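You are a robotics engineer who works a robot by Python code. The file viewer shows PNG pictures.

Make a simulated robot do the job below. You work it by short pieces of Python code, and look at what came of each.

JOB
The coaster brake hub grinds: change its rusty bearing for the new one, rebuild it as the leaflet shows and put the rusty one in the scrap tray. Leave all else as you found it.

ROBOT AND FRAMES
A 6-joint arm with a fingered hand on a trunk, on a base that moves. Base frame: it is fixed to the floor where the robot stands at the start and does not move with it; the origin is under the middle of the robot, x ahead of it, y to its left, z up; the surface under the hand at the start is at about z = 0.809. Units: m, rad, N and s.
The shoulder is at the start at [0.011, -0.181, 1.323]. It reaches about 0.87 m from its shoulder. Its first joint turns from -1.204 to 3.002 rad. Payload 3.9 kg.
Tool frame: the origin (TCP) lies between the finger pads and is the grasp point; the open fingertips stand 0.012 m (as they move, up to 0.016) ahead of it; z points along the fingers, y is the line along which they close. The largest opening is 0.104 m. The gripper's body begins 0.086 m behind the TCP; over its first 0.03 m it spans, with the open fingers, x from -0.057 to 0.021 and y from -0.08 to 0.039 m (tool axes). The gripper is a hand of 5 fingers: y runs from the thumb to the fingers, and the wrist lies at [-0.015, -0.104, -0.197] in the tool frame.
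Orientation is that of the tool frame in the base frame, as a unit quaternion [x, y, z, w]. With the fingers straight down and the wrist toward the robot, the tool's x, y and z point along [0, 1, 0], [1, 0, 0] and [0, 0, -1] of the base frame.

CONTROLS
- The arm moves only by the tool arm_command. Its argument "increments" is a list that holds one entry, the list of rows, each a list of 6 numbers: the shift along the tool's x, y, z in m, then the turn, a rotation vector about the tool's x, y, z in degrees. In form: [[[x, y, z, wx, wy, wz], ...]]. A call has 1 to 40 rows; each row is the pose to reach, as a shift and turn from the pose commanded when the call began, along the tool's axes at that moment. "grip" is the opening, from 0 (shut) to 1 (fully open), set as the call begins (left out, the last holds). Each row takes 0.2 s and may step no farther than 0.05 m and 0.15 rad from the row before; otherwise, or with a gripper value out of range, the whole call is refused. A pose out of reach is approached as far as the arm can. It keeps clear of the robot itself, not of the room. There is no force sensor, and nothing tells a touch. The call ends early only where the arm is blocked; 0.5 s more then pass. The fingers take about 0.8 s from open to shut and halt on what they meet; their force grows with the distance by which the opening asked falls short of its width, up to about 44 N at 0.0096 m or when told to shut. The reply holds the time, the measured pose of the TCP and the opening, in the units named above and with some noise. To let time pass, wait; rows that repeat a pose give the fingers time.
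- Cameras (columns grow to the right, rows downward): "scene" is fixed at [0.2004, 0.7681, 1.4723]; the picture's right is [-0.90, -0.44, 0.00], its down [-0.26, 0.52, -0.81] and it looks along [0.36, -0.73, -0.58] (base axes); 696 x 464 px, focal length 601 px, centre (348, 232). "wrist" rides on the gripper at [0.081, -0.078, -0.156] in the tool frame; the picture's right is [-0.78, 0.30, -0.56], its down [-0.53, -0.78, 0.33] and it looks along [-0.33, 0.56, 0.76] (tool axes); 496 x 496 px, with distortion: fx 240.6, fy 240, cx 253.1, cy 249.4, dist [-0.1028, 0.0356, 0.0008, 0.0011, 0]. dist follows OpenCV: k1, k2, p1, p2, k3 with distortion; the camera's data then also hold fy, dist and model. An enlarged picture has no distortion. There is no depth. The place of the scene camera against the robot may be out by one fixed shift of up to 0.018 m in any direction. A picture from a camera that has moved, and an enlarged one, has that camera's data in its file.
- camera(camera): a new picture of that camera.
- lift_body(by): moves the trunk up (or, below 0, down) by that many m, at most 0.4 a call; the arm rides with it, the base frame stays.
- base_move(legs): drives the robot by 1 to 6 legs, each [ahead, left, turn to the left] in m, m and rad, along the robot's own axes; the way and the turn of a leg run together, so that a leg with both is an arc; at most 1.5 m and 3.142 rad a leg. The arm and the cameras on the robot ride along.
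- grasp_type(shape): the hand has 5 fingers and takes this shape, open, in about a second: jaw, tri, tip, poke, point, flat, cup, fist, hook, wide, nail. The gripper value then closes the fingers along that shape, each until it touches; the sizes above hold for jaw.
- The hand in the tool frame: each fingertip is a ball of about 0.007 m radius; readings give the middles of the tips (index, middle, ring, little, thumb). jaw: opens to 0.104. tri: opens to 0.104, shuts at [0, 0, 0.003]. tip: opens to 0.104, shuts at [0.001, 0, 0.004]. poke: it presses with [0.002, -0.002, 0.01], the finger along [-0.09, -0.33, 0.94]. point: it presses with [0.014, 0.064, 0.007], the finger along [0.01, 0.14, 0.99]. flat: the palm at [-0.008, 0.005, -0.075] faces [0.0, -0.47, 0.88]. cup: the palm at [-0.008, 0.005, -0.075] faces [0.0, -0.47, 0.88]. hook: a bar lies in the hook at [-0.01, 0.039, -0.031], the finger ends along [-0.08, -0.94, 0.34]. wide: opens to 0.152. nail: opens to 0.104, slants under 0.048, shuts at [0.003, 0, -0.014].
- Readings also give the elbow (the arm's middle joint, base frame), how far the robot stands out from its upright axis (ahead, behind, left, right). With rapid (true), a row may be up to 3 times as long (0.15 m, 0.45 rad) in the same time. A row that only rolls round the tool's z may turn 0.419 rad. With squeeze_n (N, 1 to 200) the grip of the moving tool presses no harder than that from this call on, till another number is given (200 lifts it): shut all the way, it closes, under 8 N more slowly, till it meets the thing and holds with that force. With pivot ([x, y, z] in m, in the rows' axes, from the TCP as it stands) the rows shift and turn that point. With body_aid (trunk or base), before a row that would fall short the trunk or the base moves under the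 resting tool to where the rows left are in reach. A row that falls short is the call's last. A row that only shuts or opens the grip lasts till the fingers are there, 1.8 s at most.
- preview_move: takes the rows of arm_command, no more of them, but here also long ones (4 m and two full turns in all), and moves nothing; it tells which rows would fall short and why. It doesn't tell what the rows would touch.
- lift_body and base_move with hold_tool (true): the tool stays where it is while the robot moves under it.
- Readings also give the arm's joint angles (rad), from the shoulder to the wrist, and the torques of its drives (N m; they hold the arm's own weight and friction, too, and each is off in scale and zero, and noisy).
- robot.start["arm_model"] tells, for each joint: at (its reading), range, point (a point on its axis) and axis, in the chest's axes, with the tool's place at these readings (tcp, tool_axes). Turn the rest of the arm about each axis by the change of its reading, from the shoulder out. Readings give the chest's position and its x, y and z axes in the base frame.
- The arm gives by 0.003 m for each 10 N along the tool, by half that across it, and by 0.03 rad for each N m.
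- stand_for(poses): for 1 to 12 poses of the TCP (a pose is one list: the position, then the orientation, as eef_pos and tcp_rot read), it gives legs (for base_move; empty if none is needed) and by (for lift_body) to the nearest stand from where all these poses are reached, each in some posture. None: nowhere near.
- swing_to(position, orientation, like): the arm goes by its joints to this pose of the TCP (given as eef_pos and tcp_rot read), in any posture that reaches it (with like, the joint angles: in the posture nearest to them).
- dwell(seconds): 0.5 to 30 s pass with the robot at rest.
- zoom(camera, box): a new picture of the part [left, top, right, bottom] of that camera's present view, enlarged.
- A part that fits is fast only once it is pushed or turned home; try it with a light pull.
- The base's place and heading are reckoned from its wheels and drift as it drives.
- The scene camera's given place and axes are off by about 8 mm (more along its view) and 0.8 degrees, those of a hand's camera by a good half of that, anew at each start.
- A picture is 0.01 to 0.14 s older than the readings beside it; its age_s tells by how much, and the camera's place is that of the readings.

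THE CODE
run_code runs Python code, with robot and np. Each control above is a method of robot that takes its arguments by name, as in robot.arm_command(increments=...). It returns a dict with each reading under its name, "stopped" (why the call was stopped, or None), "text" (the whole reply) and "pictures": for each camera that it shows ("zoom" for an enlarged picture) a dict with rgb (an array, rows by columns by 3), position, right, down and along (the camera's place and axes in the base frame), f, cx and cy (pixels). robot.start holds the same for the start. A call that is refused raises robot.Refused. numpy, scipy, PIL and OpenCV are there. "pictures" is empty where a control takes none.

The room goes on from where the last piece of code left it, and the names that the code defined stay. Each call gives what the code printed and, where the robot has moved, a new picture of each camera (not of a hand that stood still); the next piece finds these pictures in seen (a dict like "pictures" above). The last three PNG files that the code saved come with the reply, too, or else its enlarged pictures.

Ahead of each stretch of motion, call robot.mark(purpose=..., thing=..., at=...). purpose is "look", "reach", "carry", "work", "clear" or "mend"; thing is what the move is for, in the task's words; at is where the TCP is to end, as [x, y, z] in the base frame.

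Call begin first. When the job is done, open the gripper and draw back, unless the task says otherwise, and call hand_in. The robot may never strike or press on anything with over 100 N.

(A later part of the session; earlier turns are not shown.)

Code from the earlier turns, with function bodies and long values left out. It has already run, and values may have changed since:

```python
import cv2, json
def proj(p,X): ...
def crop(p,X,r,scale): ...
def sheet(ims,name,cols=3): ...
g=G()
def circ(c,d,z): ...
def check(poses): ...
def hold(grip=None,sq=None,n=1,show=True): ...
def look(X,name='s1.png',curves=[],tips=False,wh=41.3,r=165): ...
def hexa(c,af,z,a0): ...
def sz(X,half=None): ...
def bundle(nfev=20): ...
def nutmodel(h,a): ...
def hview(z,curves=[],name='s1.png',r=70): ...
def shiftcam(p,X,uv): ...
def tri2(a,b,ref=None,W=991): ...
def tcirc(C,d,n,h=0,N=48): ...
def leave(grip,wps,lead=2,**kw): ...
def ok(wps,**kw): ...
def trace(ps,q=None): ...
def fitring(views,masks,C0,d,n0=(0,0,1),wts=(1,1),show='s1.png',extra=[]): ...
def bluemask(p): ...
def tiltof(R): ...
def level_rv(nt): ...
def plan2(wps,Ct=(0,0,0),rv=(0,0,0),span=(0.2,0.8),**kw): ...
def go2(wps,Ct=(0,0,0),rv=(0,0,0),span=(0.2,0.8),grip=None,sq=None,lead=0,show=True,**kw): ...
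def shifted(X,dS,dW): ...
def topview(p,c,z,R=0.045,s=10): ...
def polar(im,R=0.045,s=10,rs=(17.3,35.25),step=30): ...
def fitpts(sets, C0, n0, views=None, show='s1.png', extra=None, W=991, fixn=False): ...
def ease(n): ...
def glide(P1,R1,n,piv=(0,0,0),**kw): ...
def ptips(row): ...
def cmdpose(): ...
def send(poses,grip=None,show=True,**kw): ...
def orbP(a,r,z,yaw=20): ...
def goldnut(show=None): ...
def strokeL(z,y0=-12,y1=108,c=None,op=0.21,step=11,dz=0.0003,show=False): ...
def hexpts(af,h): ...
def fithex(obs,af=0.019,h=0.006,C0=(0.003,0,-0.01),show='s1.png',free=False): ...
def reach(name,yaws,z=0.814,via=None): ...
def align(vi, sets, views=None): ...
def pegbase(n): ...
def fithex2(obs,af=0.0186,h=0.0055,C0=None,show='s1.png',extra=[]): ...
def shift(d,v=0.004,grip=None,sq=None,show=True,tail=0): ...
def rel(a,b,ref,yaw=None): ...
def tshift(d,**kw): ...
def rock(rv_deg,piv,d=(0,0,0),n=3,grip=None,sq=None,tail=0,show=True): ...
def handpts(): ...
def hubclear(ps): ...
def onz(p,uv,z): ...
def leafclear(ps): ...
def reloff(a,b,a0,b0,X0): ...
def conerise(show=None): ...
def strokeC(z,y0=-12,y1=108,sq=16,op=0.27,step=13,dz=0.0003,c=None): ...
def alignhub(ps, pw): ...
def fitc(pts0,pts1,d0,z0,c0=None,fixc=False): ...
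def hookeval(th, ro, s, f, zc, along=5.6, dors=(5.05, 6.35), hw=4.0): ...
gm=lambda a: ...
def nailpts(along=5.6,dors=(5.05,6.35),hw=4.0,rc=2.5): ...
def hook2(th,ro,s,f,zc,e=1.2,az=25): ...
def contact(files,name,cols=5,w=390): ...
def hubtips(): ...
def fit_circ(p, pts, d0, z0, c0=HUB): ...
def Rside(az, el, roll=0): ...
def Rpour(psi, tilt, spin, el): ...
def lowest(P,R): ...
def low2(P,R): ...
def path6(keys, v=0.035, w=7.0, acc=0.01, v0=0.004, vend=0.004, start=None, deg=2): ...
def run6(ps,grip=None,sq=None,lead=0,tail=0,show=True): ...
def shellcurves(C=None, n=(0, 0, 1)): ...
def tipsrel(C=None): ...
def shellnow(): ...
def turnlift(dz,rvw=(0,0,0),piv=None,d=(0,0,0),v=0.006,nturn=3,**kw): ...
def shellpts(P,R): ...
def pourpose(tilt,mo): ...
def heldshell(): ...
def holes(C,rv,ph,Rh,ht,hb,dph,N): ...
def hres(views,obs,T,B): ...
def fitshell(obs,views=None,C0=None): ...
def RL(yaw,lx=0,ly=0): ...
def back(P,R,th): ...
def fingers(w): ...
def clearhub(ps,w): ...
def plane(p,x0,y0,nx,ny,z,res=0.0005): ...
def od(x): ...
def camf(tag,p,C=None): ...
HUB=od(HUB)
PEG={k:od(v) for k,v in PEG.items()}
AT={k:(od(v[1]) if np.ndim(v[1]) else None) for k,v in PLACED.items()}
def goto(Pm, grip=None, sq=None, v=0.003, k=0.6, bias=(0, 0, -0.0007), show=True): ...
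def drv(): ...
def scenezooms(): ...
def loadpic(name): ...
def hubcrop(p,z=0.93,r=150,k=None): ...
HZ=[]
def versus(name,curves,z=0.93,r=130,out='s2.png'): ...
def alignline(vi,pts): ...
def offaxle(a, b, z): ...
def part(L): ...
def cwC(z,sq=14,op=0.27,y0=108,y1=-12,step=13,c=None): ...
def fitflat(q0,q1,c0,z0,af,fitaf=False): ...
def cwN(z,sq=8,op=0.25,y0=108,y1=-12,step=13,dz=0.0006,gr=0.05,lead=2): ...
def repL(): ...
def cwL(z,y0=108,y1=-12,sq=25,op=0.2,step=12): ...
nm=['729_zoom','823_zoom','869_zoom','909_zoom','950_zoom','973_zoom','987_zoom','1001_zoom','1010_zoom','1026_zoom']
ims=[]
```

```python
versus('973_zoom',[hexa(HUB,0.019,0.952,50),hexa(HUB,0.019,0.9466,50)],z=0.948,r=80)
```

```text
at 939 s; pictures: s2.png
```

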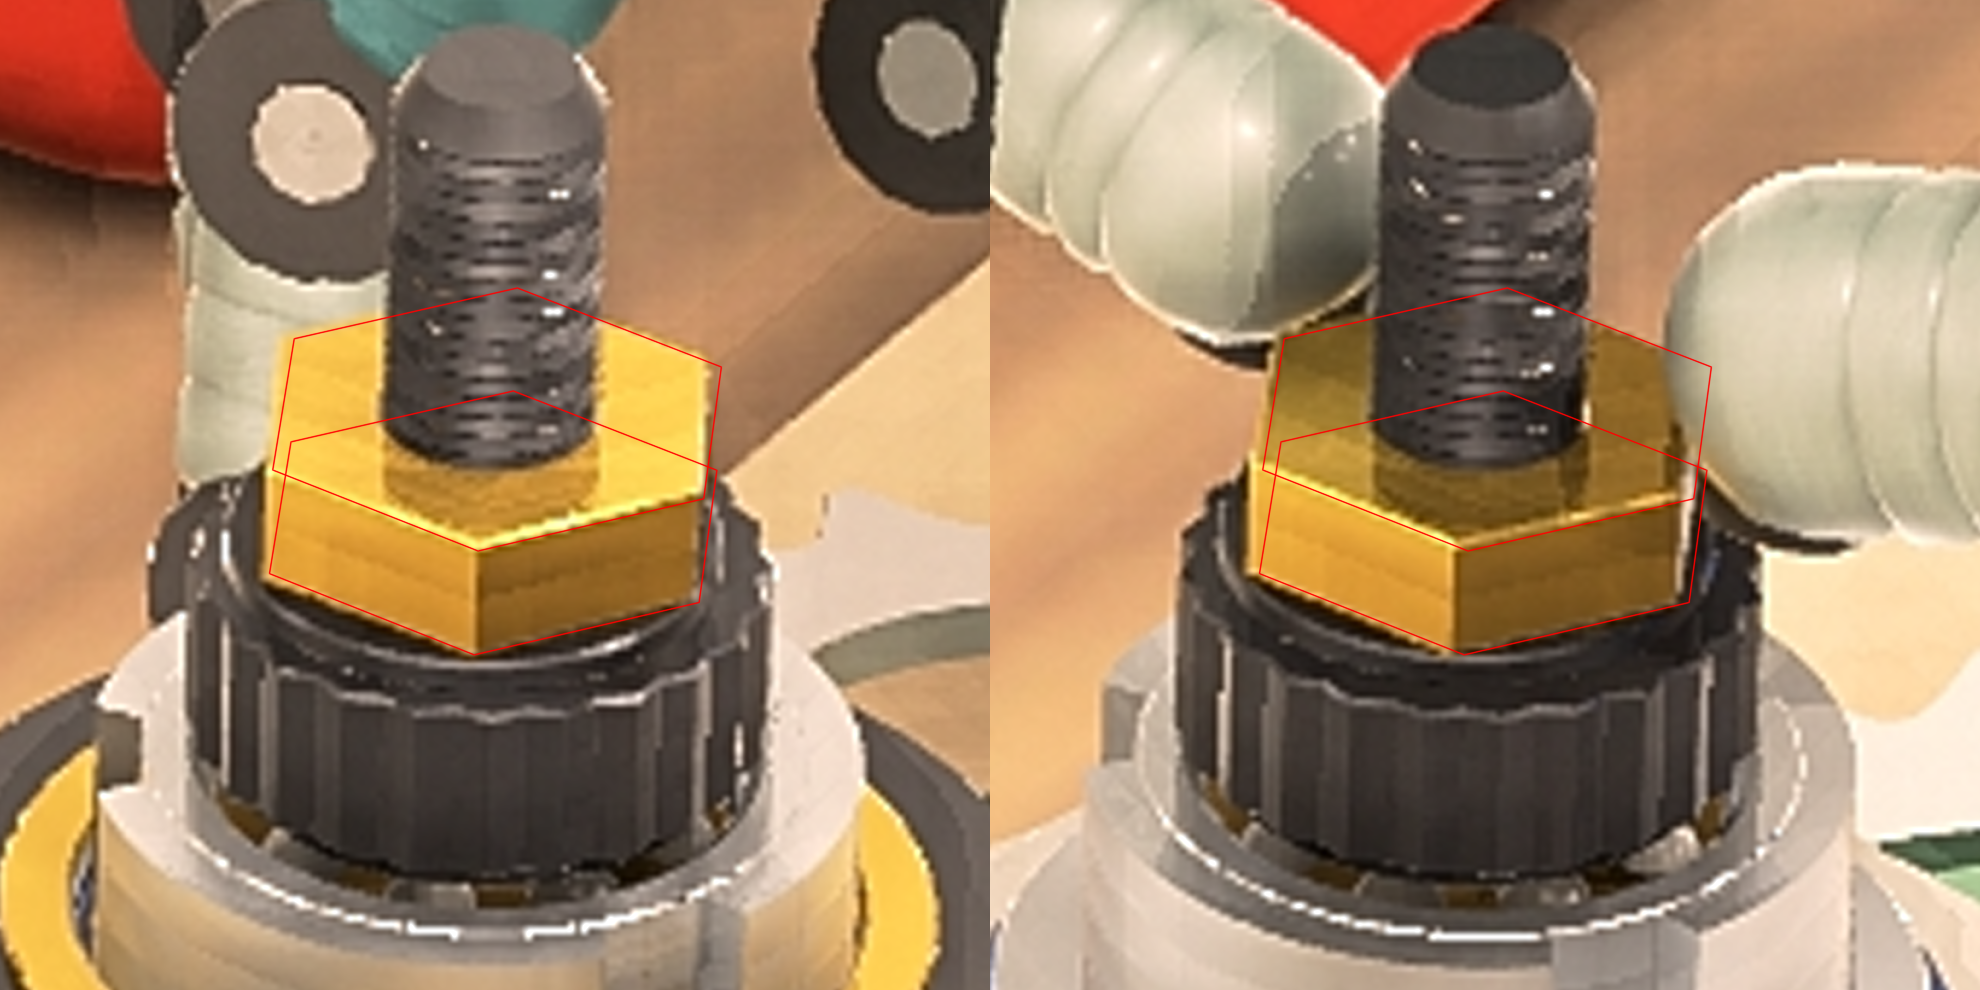

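```python
robot.mark(purpose='clear',thing='locknut 13',at=[0.512,0.012,0.975])
hold(0.24,n=2)
def edgeprof(p):
    X=np.r_[HUB,0.950];q=crop(camf('S',p),X,50,8.0);a=q['rgb'].astype(float)
    return q,np.clip((a[...,0]-a[...,2])/(a[...,0]+20),0,1)
qo,mo=edgeprof(loadpic('973_zoom'));qn,mn=edgeprof(sz(np.r_[HUB,0.950]))
def low(m):
    o=[]
    for x in range(130,660,6):
        col=cv2.GaussianBlur(m,(0,0),1.5)[:,x];k=np.nonzero(col[300:720]>0.55)[0]
        o.append(300+k.max() if len(k) else np.nan)
    return np.array(o,float)
lo,ln=low(mo),low(mn);print(np.c_[np.arange(130,660,6),lo,ln][::4].T)
print('px per mm',(proj(qo,np.r_[HUB,0.946][None])-proj(qo,np.r_[HUB,0.947][None]))[0,1],'median old-new',np.nanmedian(lo-ln),goldnut())
sheet([qo,qn],'s2.png')
```

```text
t 940.8  pos [0.5125 0.0099 0.9424] yaw -12.0 err [-0.6 -1.7 -0.4] [ 0.2  -0.11  0.04] w 0.0251 tq [7.06, 1.09, 7.42, -0.66, 0.79, -0.11] tips [[1.6, 19.7, -13.2], [-7.9, -4.1, -48.7], [1.9, -20.7, -15.2]]
[[130. 154. 178. 202. 226. 250. 274. 298. 322. 346. 370. 394. 418. 442. 466. 490. 514. 538. 562. 586. 610. 634. 658.]
 [580. 587. 597. 607. 615. 625. 633. 641. 650. 657. 659. 645. 640. 630. 624. 627. 620. 619. 616. 608. 598. 585. 461.]
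 [579. 589. 598. 607. 618. 627. 636. 644. 648. 650. 649. 650. 649. 644. 640. 632. 630. 625. 617. 606. 589. 581. 555.]]
px per mm 24.682978269300065 median old-new -1.0 rise 0.77 mm, flats at 20 (err 1.5)
at 941 s; pictures: scene, wrist, s2.png
```

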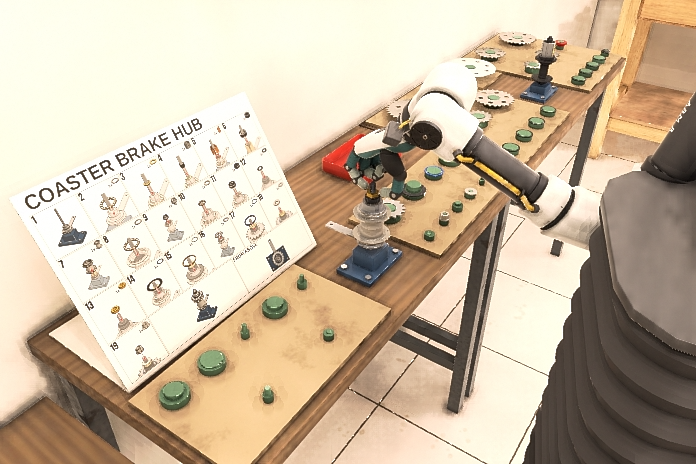

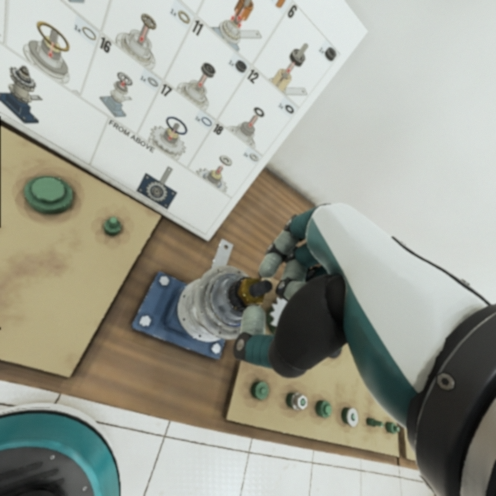

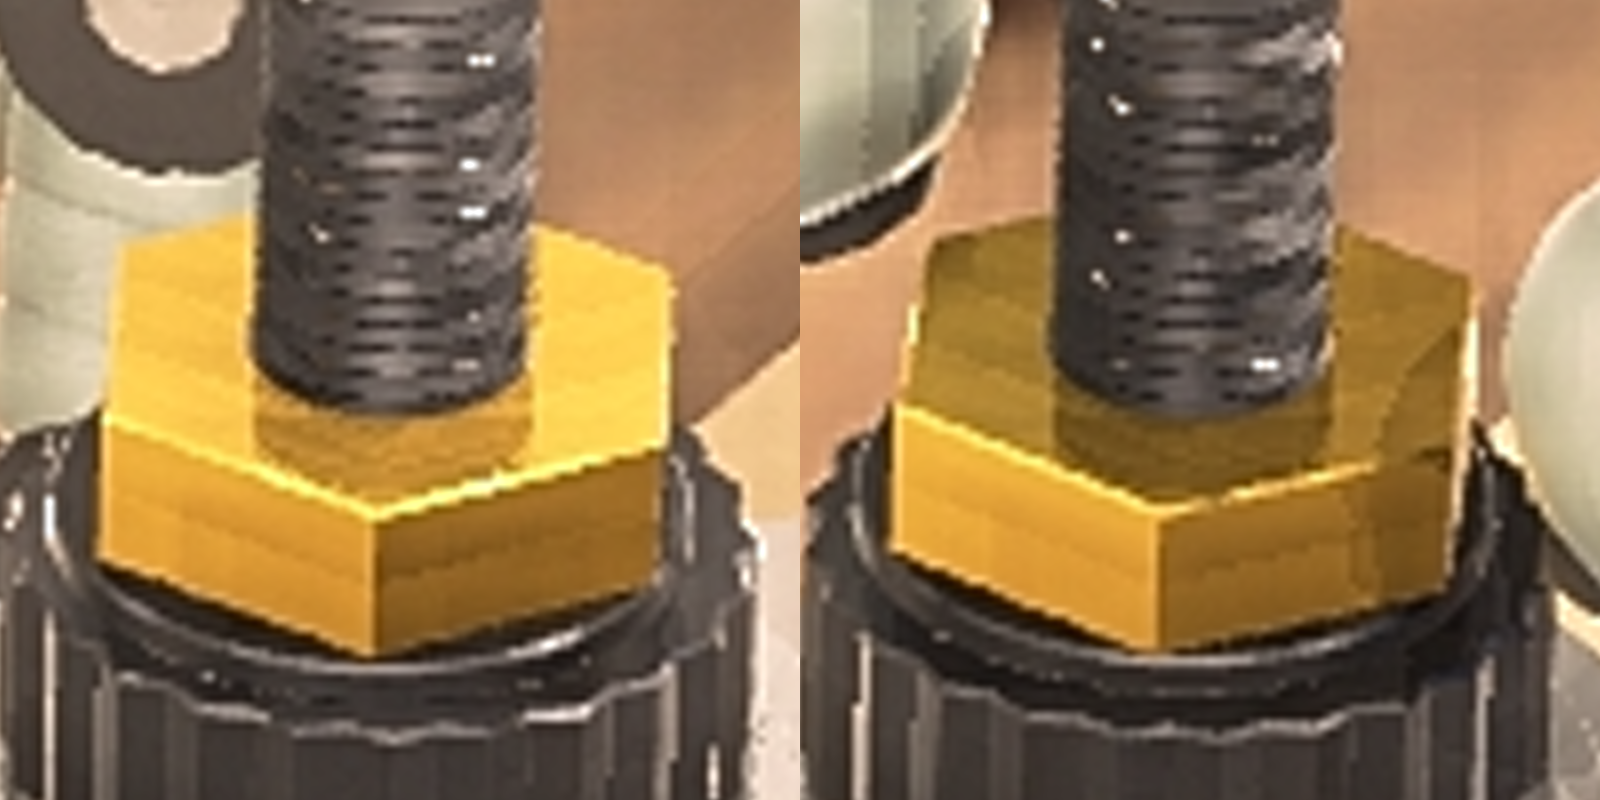

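```python
robot.mark(purpose='reach',thing='dust cap 14',at=list(AT['cap14']))
Cs=np.array([0.0017,-0.0003,-0.0055]);R2=PEG['R2']
ps=plan2([(0.513,0.006,0.963,-10),(0.520,-0.08,0.955,-3),(R2[0],R2[1],0.90,0),(R2[0],R2[1],0.846,0,0.015)],Ct=Cs,rv=np.radians([0,6.8,0]),span=(0.3,0.8),v=0.035,acc=0.01,blend=0.04,vend=0.003)
print(len(ps),check(ps))
run6(ps,0.505)
look(np.r_[R2[:2],0.822],'s1.png',curves=[circ(R2,0.0538,0.821),circ(R2,0.030,0.8337)],wh=41.3,r=165)
```

```text
14 None
t 944.1  pos [ 0.522  -0.2282  0.8398] yaw 0.2 err [-2.5 -2.9 -0.5] [0.   0.23 0.18] w 0.0524 tq [4.51, 17.59, 4.85, -0.93, 0.87, -0.07] tips [[-0.6, 33.1, -11.0], [-7.9, -4.1, -48.7], [0.4, -34.5, -12.0]]
at 944 s; pictures: scene, wrist, s1.png
```

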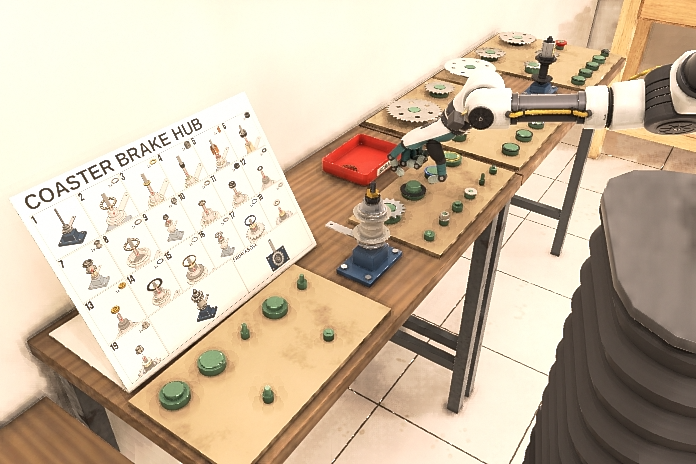

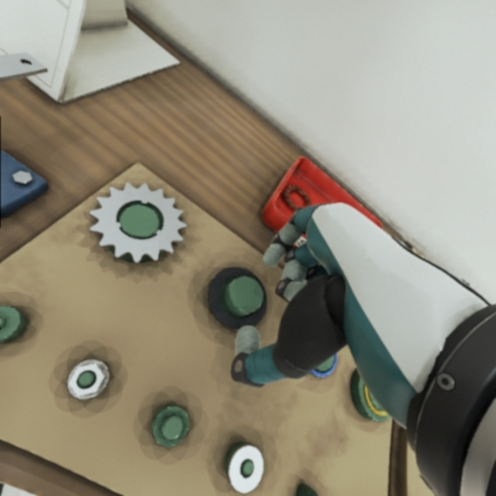

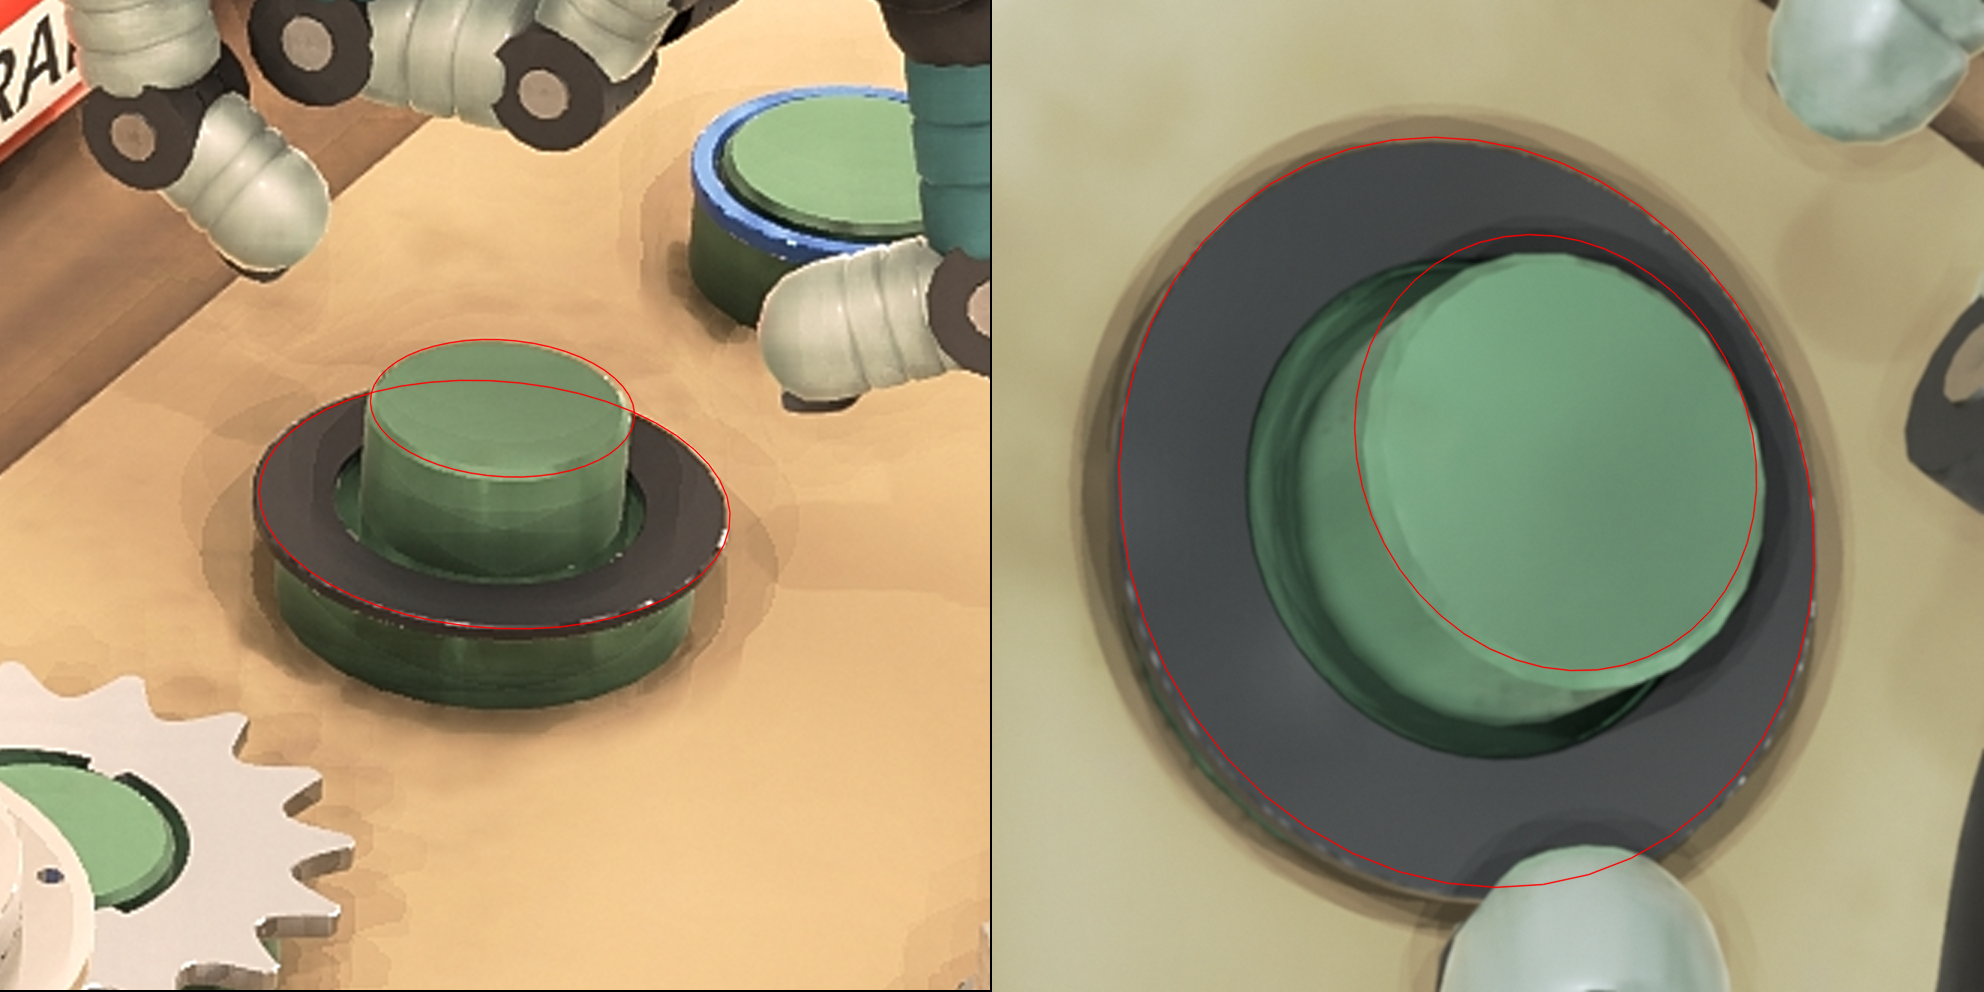

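```python
shift(np.array([0.5262,-0.2228,0.8205])-g.P,v=0.005)
cC=np.array([0.5244,-0.2240])
look(np.r_[cC,0.822],'s1.png',curves=[circ(cC,0.0538,0.821)],wh=50,r=165,tips=True)
print((np.r_[cC,0.8203]-g.mP)@g.mR*1e3);tipsrel(np.r_[cC,0.821])
```

```text
t 945.4  pos [ 0.524  -0.2234  0.8202] yaw 0.2 err [-2.2 -0.6 -0.3] [-0.08  0.15  0.16] w 0.0524 tq [4.06, 17.47, 5.33, -0.85, 0.97, -0.08] tips [[-0.6, 33.1, -11.0], [-7.9, -4.1, -48.7], [0.4, -34.5, -12.0]]
[-0.5391  0.3547 -0.1512]
tips rel [[32.8, -1.2, 10.0], [-4.3, -13.0, 46.7], [-7.6, -30.3, 50.8], [-8.6, -42.4, 57.1], [-34.8, -0.6, 11.3]]
at 945 s; pictures: scene, wrist, s1.png
```

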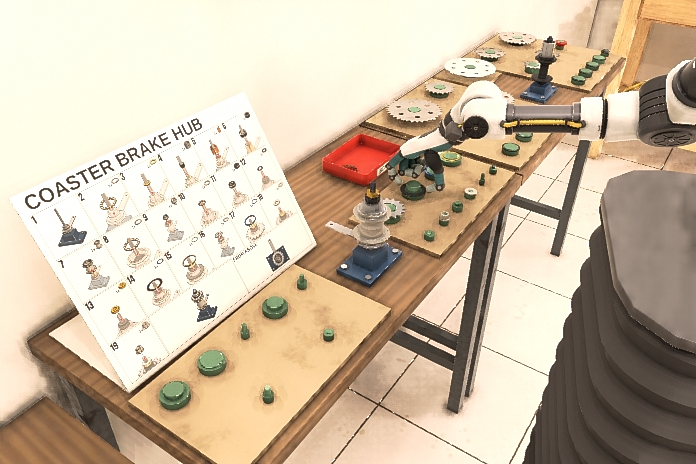

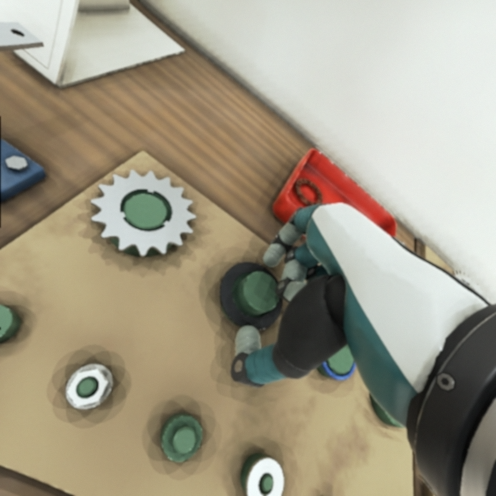

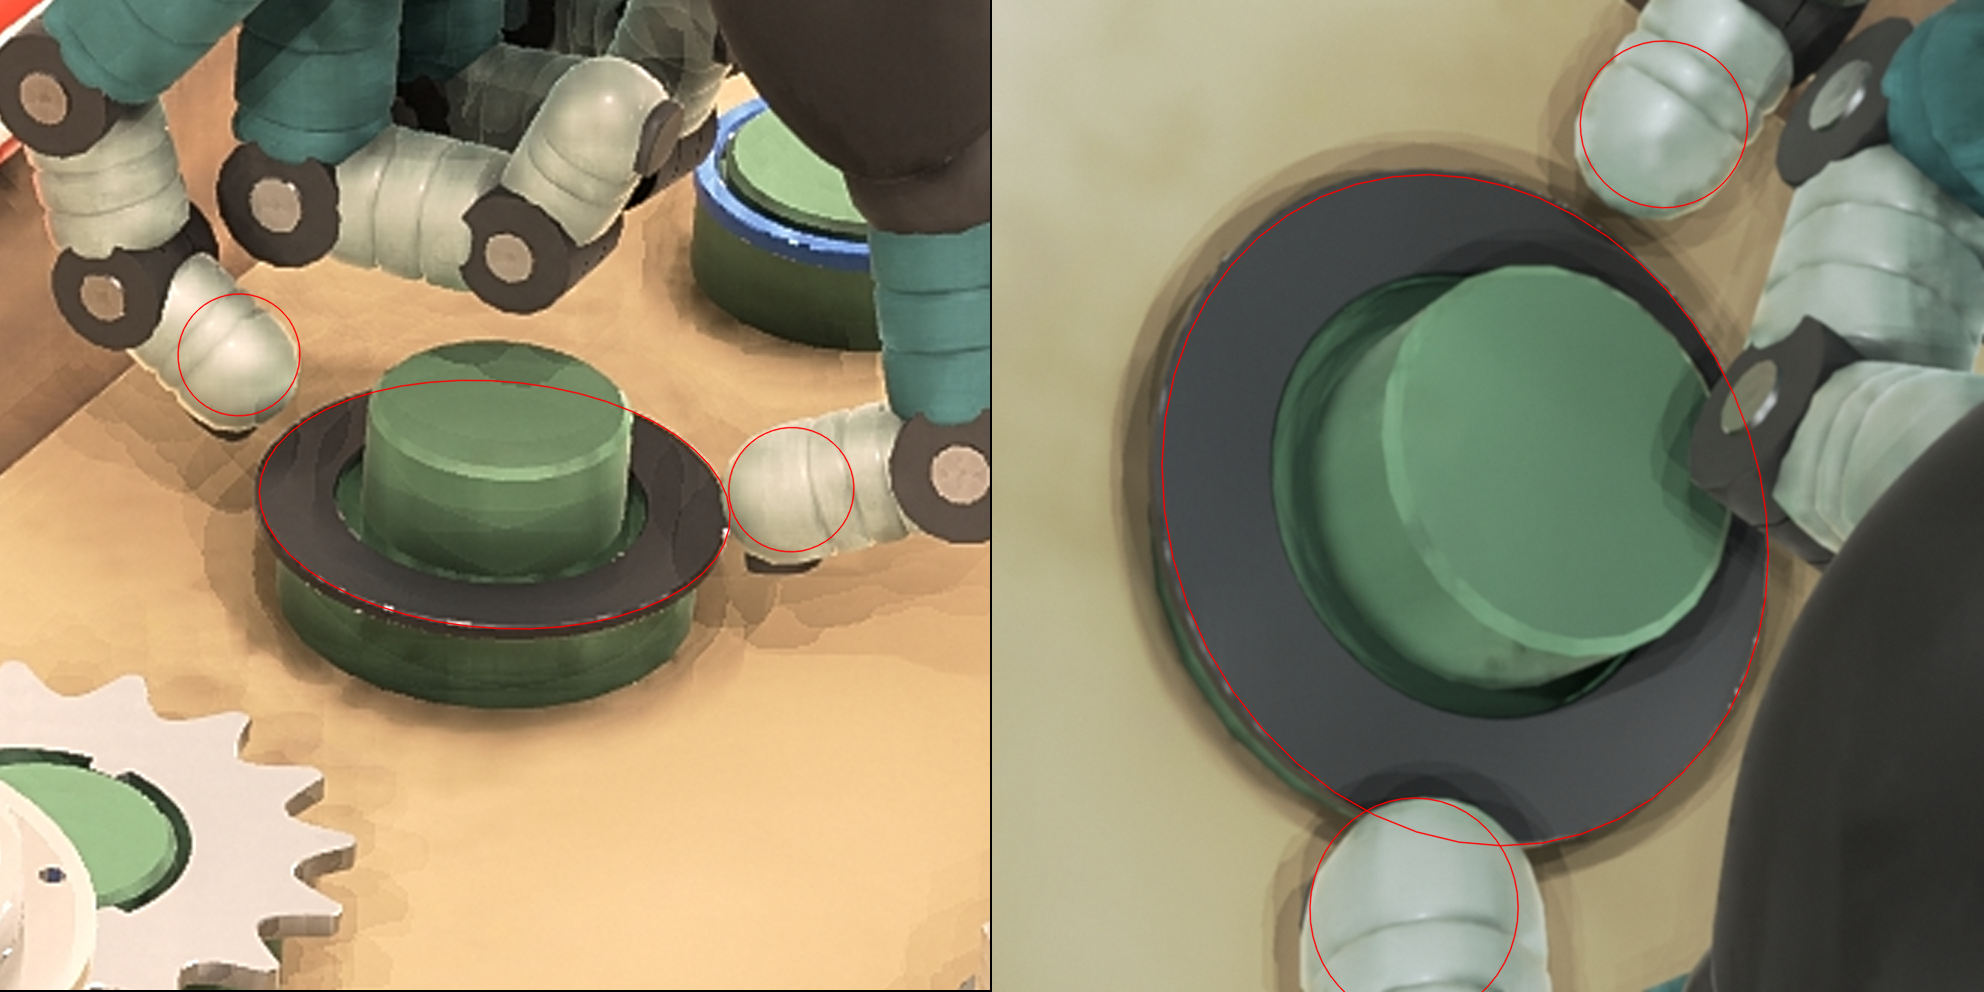

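```python
shift([0.0006,-0.0005,-0.0052],v=0.002)
T=tipsrel(np.r_[cC,0.821])
hold(0,5)
look(np.r_[cC,0.822],'s1.png',curves=[circ(cC,0.0538,0.821)],wh=50,r=165)
```

```text
t 946.3  pos [ 0.5244 -0.2235  0.816 ] yaw 0.2 err [-2.4 -0.2  0.7] [-0.01  0.16  0.22] w 0.0524 tq [4.77, 17.18, 5.39, -0.7, 0.98, -0.1] tips [[-0.6, 33.1, -11.0], [-7.9, -4.1, -48.7], [0.4, -34.5, -12.0]]
tips rel [[33.1, -1.2, 5.8], [-3.9, -13.1, 42.5], [-7.3, -30.4, 46.6], [-8.2, -42.5, 52.9], [-34.5, -0.6, 7.1]]
t 947.5  pos [ 0.5249 -0.2249  0.8152] yaw 0.1 err [-1.9 -1.6 -0.1] [-0.13 -0.01  0.13] w 0.0495 tq [3.13, 17.15, 4.62, -0.62, 0.4, -0.05] tips [[0.9, 29.9, -12.7], [-8.1, -3.2, -53.0], [0.8, -30.8, -13.9]]
at 947 s; pictures: scene, wrist, s1.png
```

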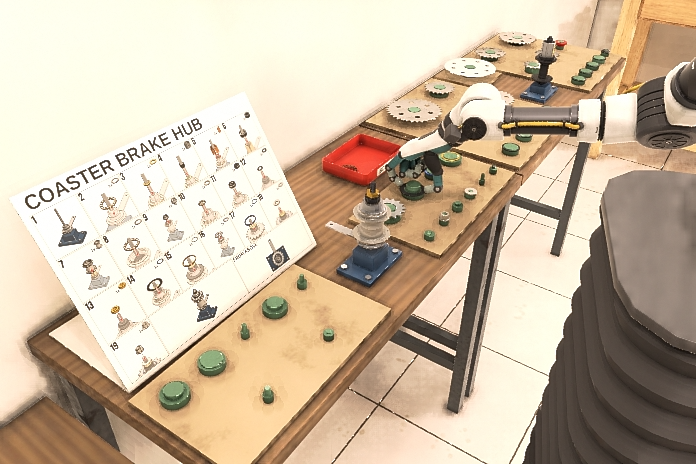

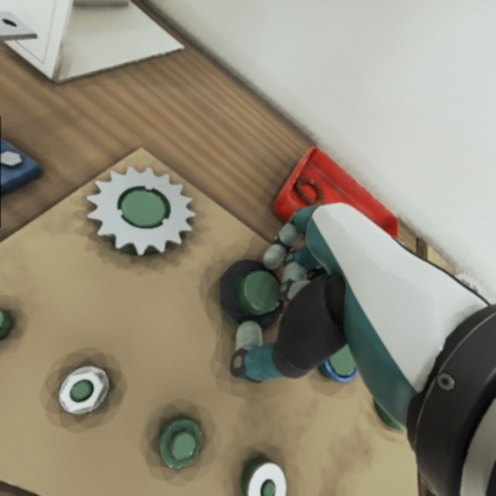

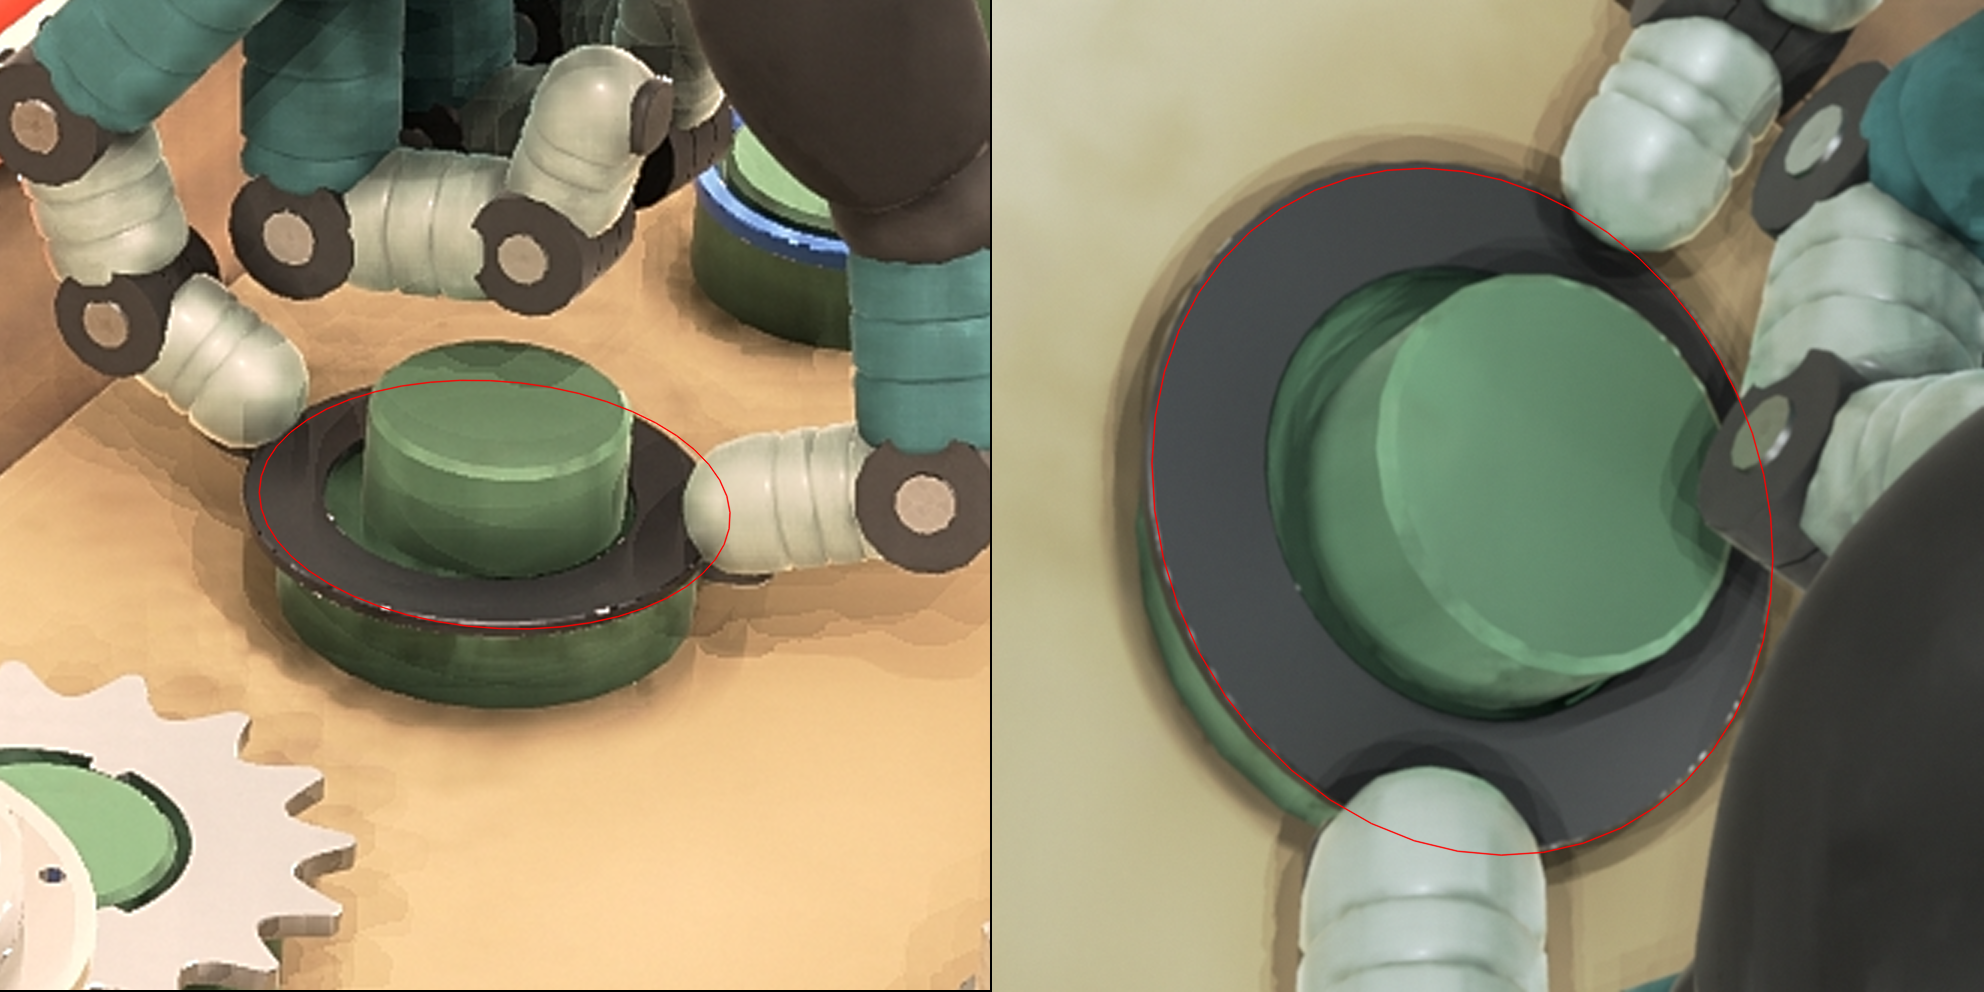

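```python
robot.mark(purpose='carry',thing='dust cap 14',at=[0.512,0.014,0.918])
shift([-0.001,0,0.028],v=0.005)
look(g.mP+g.mR@Cs,'s1.png',wh=50,r=165)
```

```text
t 949.2  pos [ 0.5232 -0.2236  0.8445] yaw 0.2 err [-2.6 -0.3  1.2] [-0.05  0.17  0.18] w 0.0414 tq [4.12, 18.64, 5.08, -0.68, 0.78, -0.06] tips [[1.3, 27.9, -13.5], [-8.8, -2.9, -57.0], [0.5, -28.4, -14.0]]
at 950 s; pictures: scene, wrist, s1.png
```

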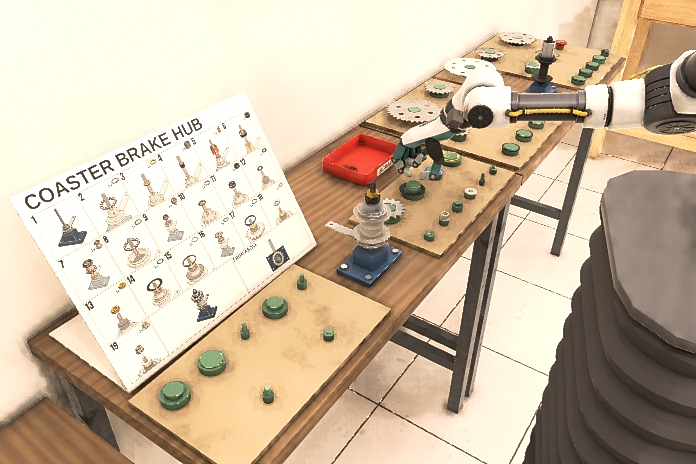

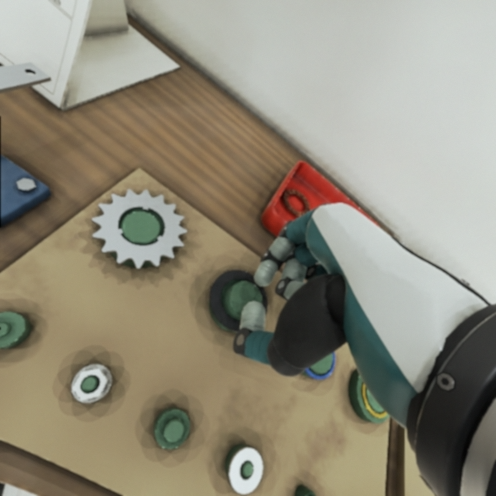

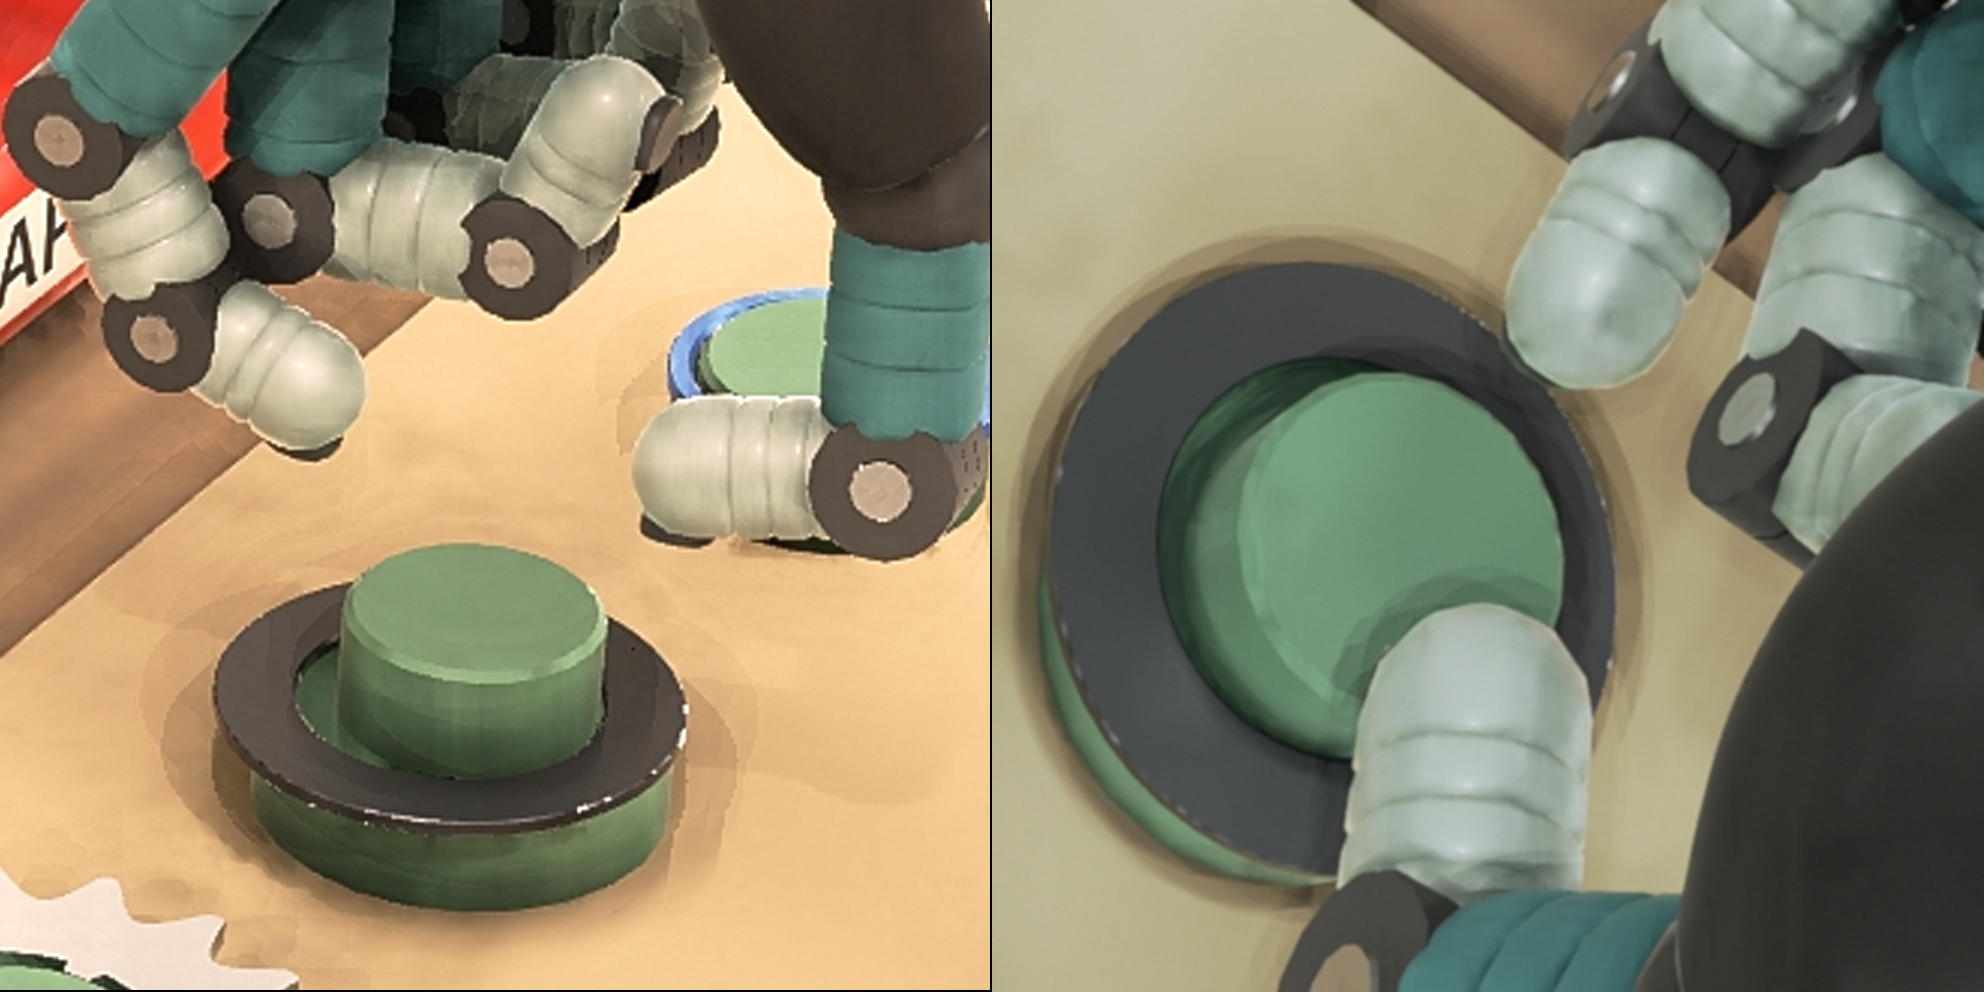

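```python
sets=[(0,0.0538,0,[(215,680),(260,615),(345,583),(612,622),(670,670),(686,715),(650,778),(560,815),(450,822),(330,803),(245,750)]),
      (1,0.0538,0,[(1310,262),(1200,290),(1100,375),(1055,500),(1068,650),(1140,775),(1250,855),(1450,300),(1590,460),(1615,600)])]
C,n,e=fitpts(sets,np.r_[cC,0.821],[0,0,1],fixn=True,show=None);print(C,e)
cC=C[:2].copy()
robot.mark(purpose='mend',thing='dust cap 14',at=[0.5268,-0.2236,0.8133])
P=g.P.copy();P1=np.array([0.5268+0.6*(cC[0]-0.5244),-0.2236,0.8205])
ps=[(P,g.R)]+[(P+(P1-P)*a,g.R) for a in (0.08,0.25,0.48,0.7,0.88,1.0)]
send(ps,0.515)
look(np.r_[cC,0.822],'s1.png',curves=[circ(cC,0.0538,0.821)],wh=50,r=165,tips=True);T=tipsrel(np.r_[cC,0.821])
```

```text
[ 0.5257 -0.2226  0.822 ] 0.5193106327068913
t 953.1  pos [ 0.5265 -0.2241  0.821 ] yaw 0.3 err [-1.1 -0.5  0.5] [0.05 0.14 0.27] w 0.0535 tq [4.67, 17.08, 5.0, -0.87, 0.95, -0.16] tips [[0.5, 33.8, -9.4], [-9.7, -4.3, -47.4], [0.4, -35.0, -11.7]]
tips rel [[34.7, -2.0, 9.3], [-3.3, -16.8, 45.9], [-5.9, -33.1, 51.1], [-7.2, -45.3, 56.8], [-34.1, -2.7, 11.7]]
at 953 s; pictures: scene, wrist, s1.png
```

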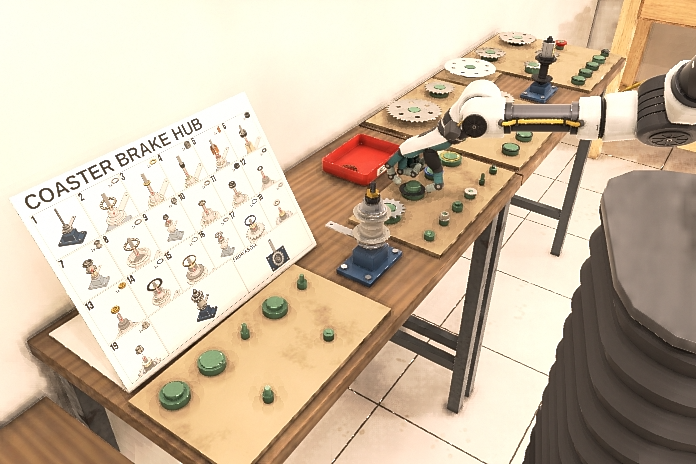

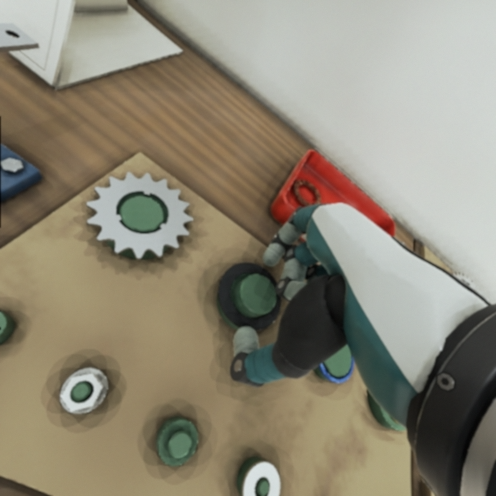

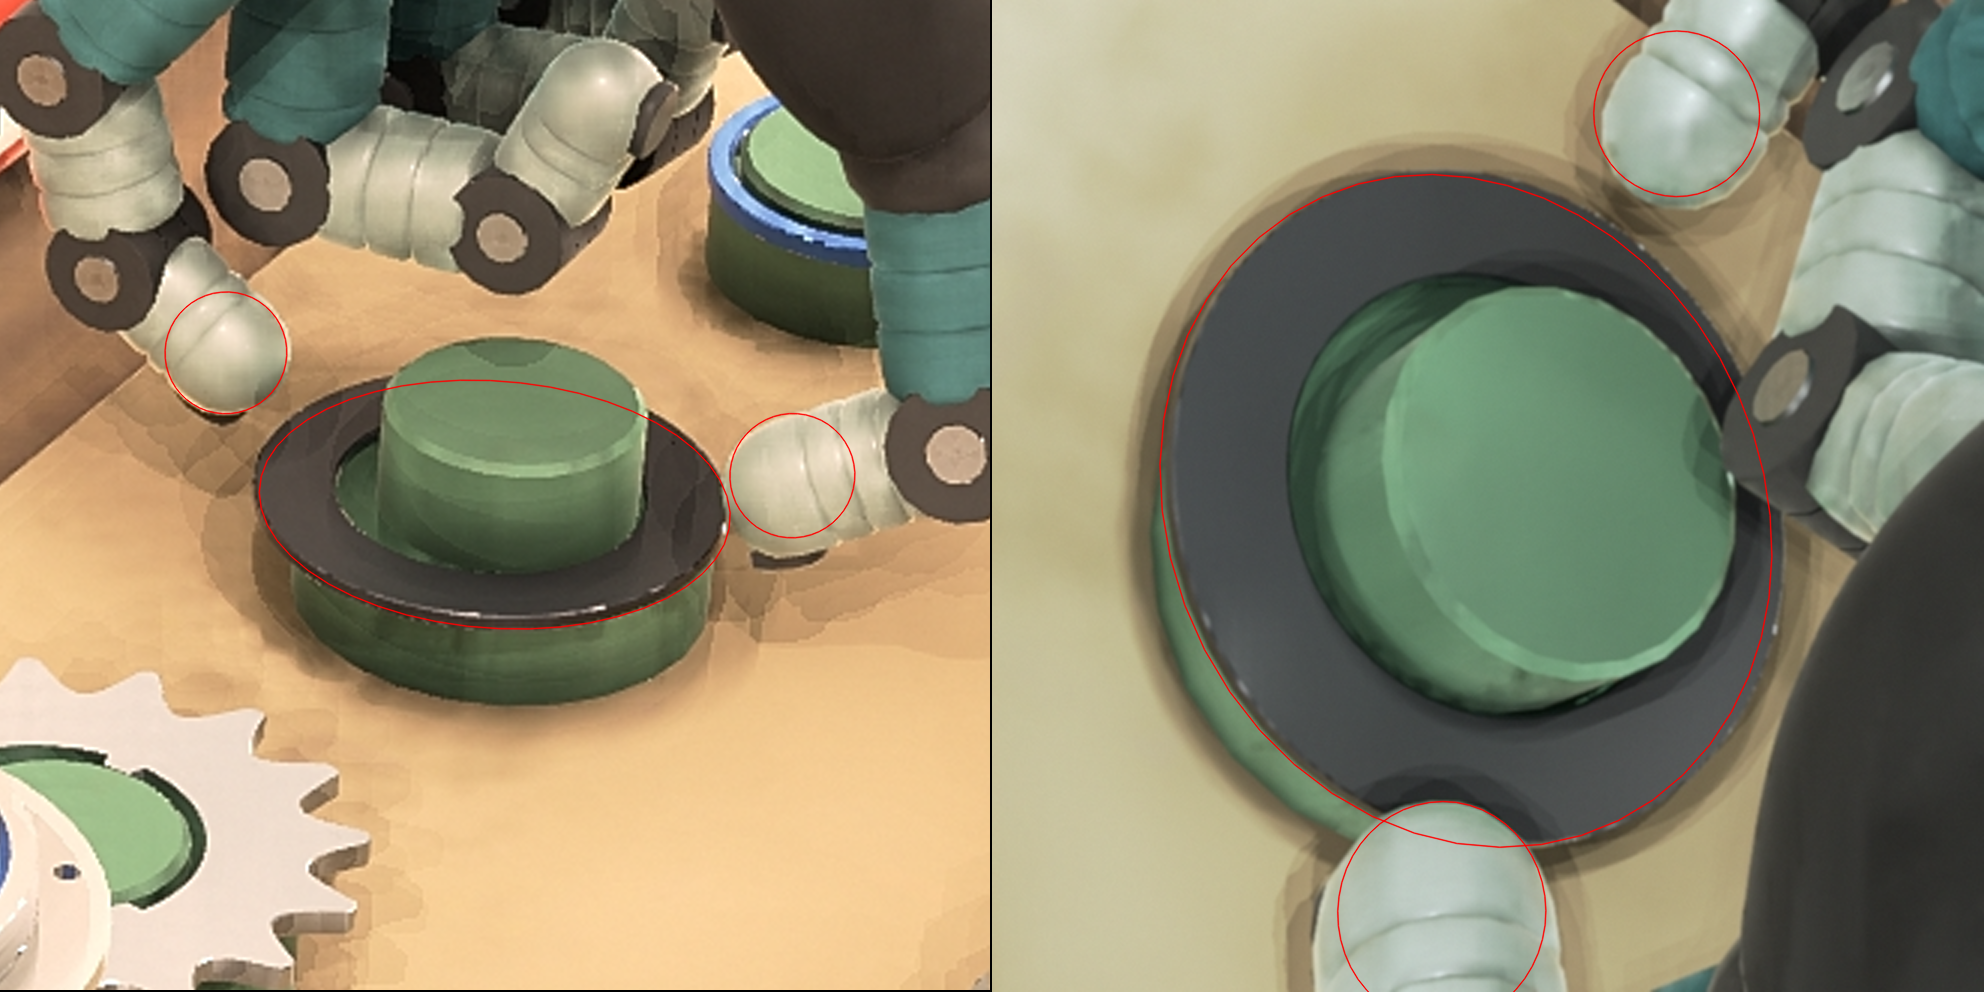

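```python
shift([-0.0003,0,-0.0078],v=0.0025)
hold(0,5)
look(np.r_[cC,0.822],'s1.png',wh=50,r=165);T=tipsrel(np.r_[cC,0.821])
```

```text
t 954.2  pos [ 0.5258 -0.2254  0.8133] yaw 0.2 err [-1.4 -1.8  0.6] [-0.03  0.07  0.21] w 0.0535 tq [5.14, 17.1, 5.04, -0.64, 0.94, -0.12] tips [[0.5, 33.8, -9.4], [-8.5, -2.9, -47.0], [0.4, -35.0, -11.7]]
t 955.3  pos [ 0.5261 -0.2238  0.8145] yaw 0.3 err [-1.1 -0.2  1.8] [-0.1   0.04  0.29] w 0.0473 tq [3.73, 16.23, 4.89, -0.58, 0.44, -0.15] tips [[1.1, 29.8, -13.7], [-9.3, -2.5, -52.8], [0.7, -31.1, -13.1]]
tips rel [[30.3, -1.6, 7.2], [-1.9, -16.6, 44.8], [-6.1, -33.7, 50.9], [-6.7, -44.8, 55.4], [-30.6, -2.2, 6.6]]
at 955 s; pictures: scene, wrist, s1.png
```

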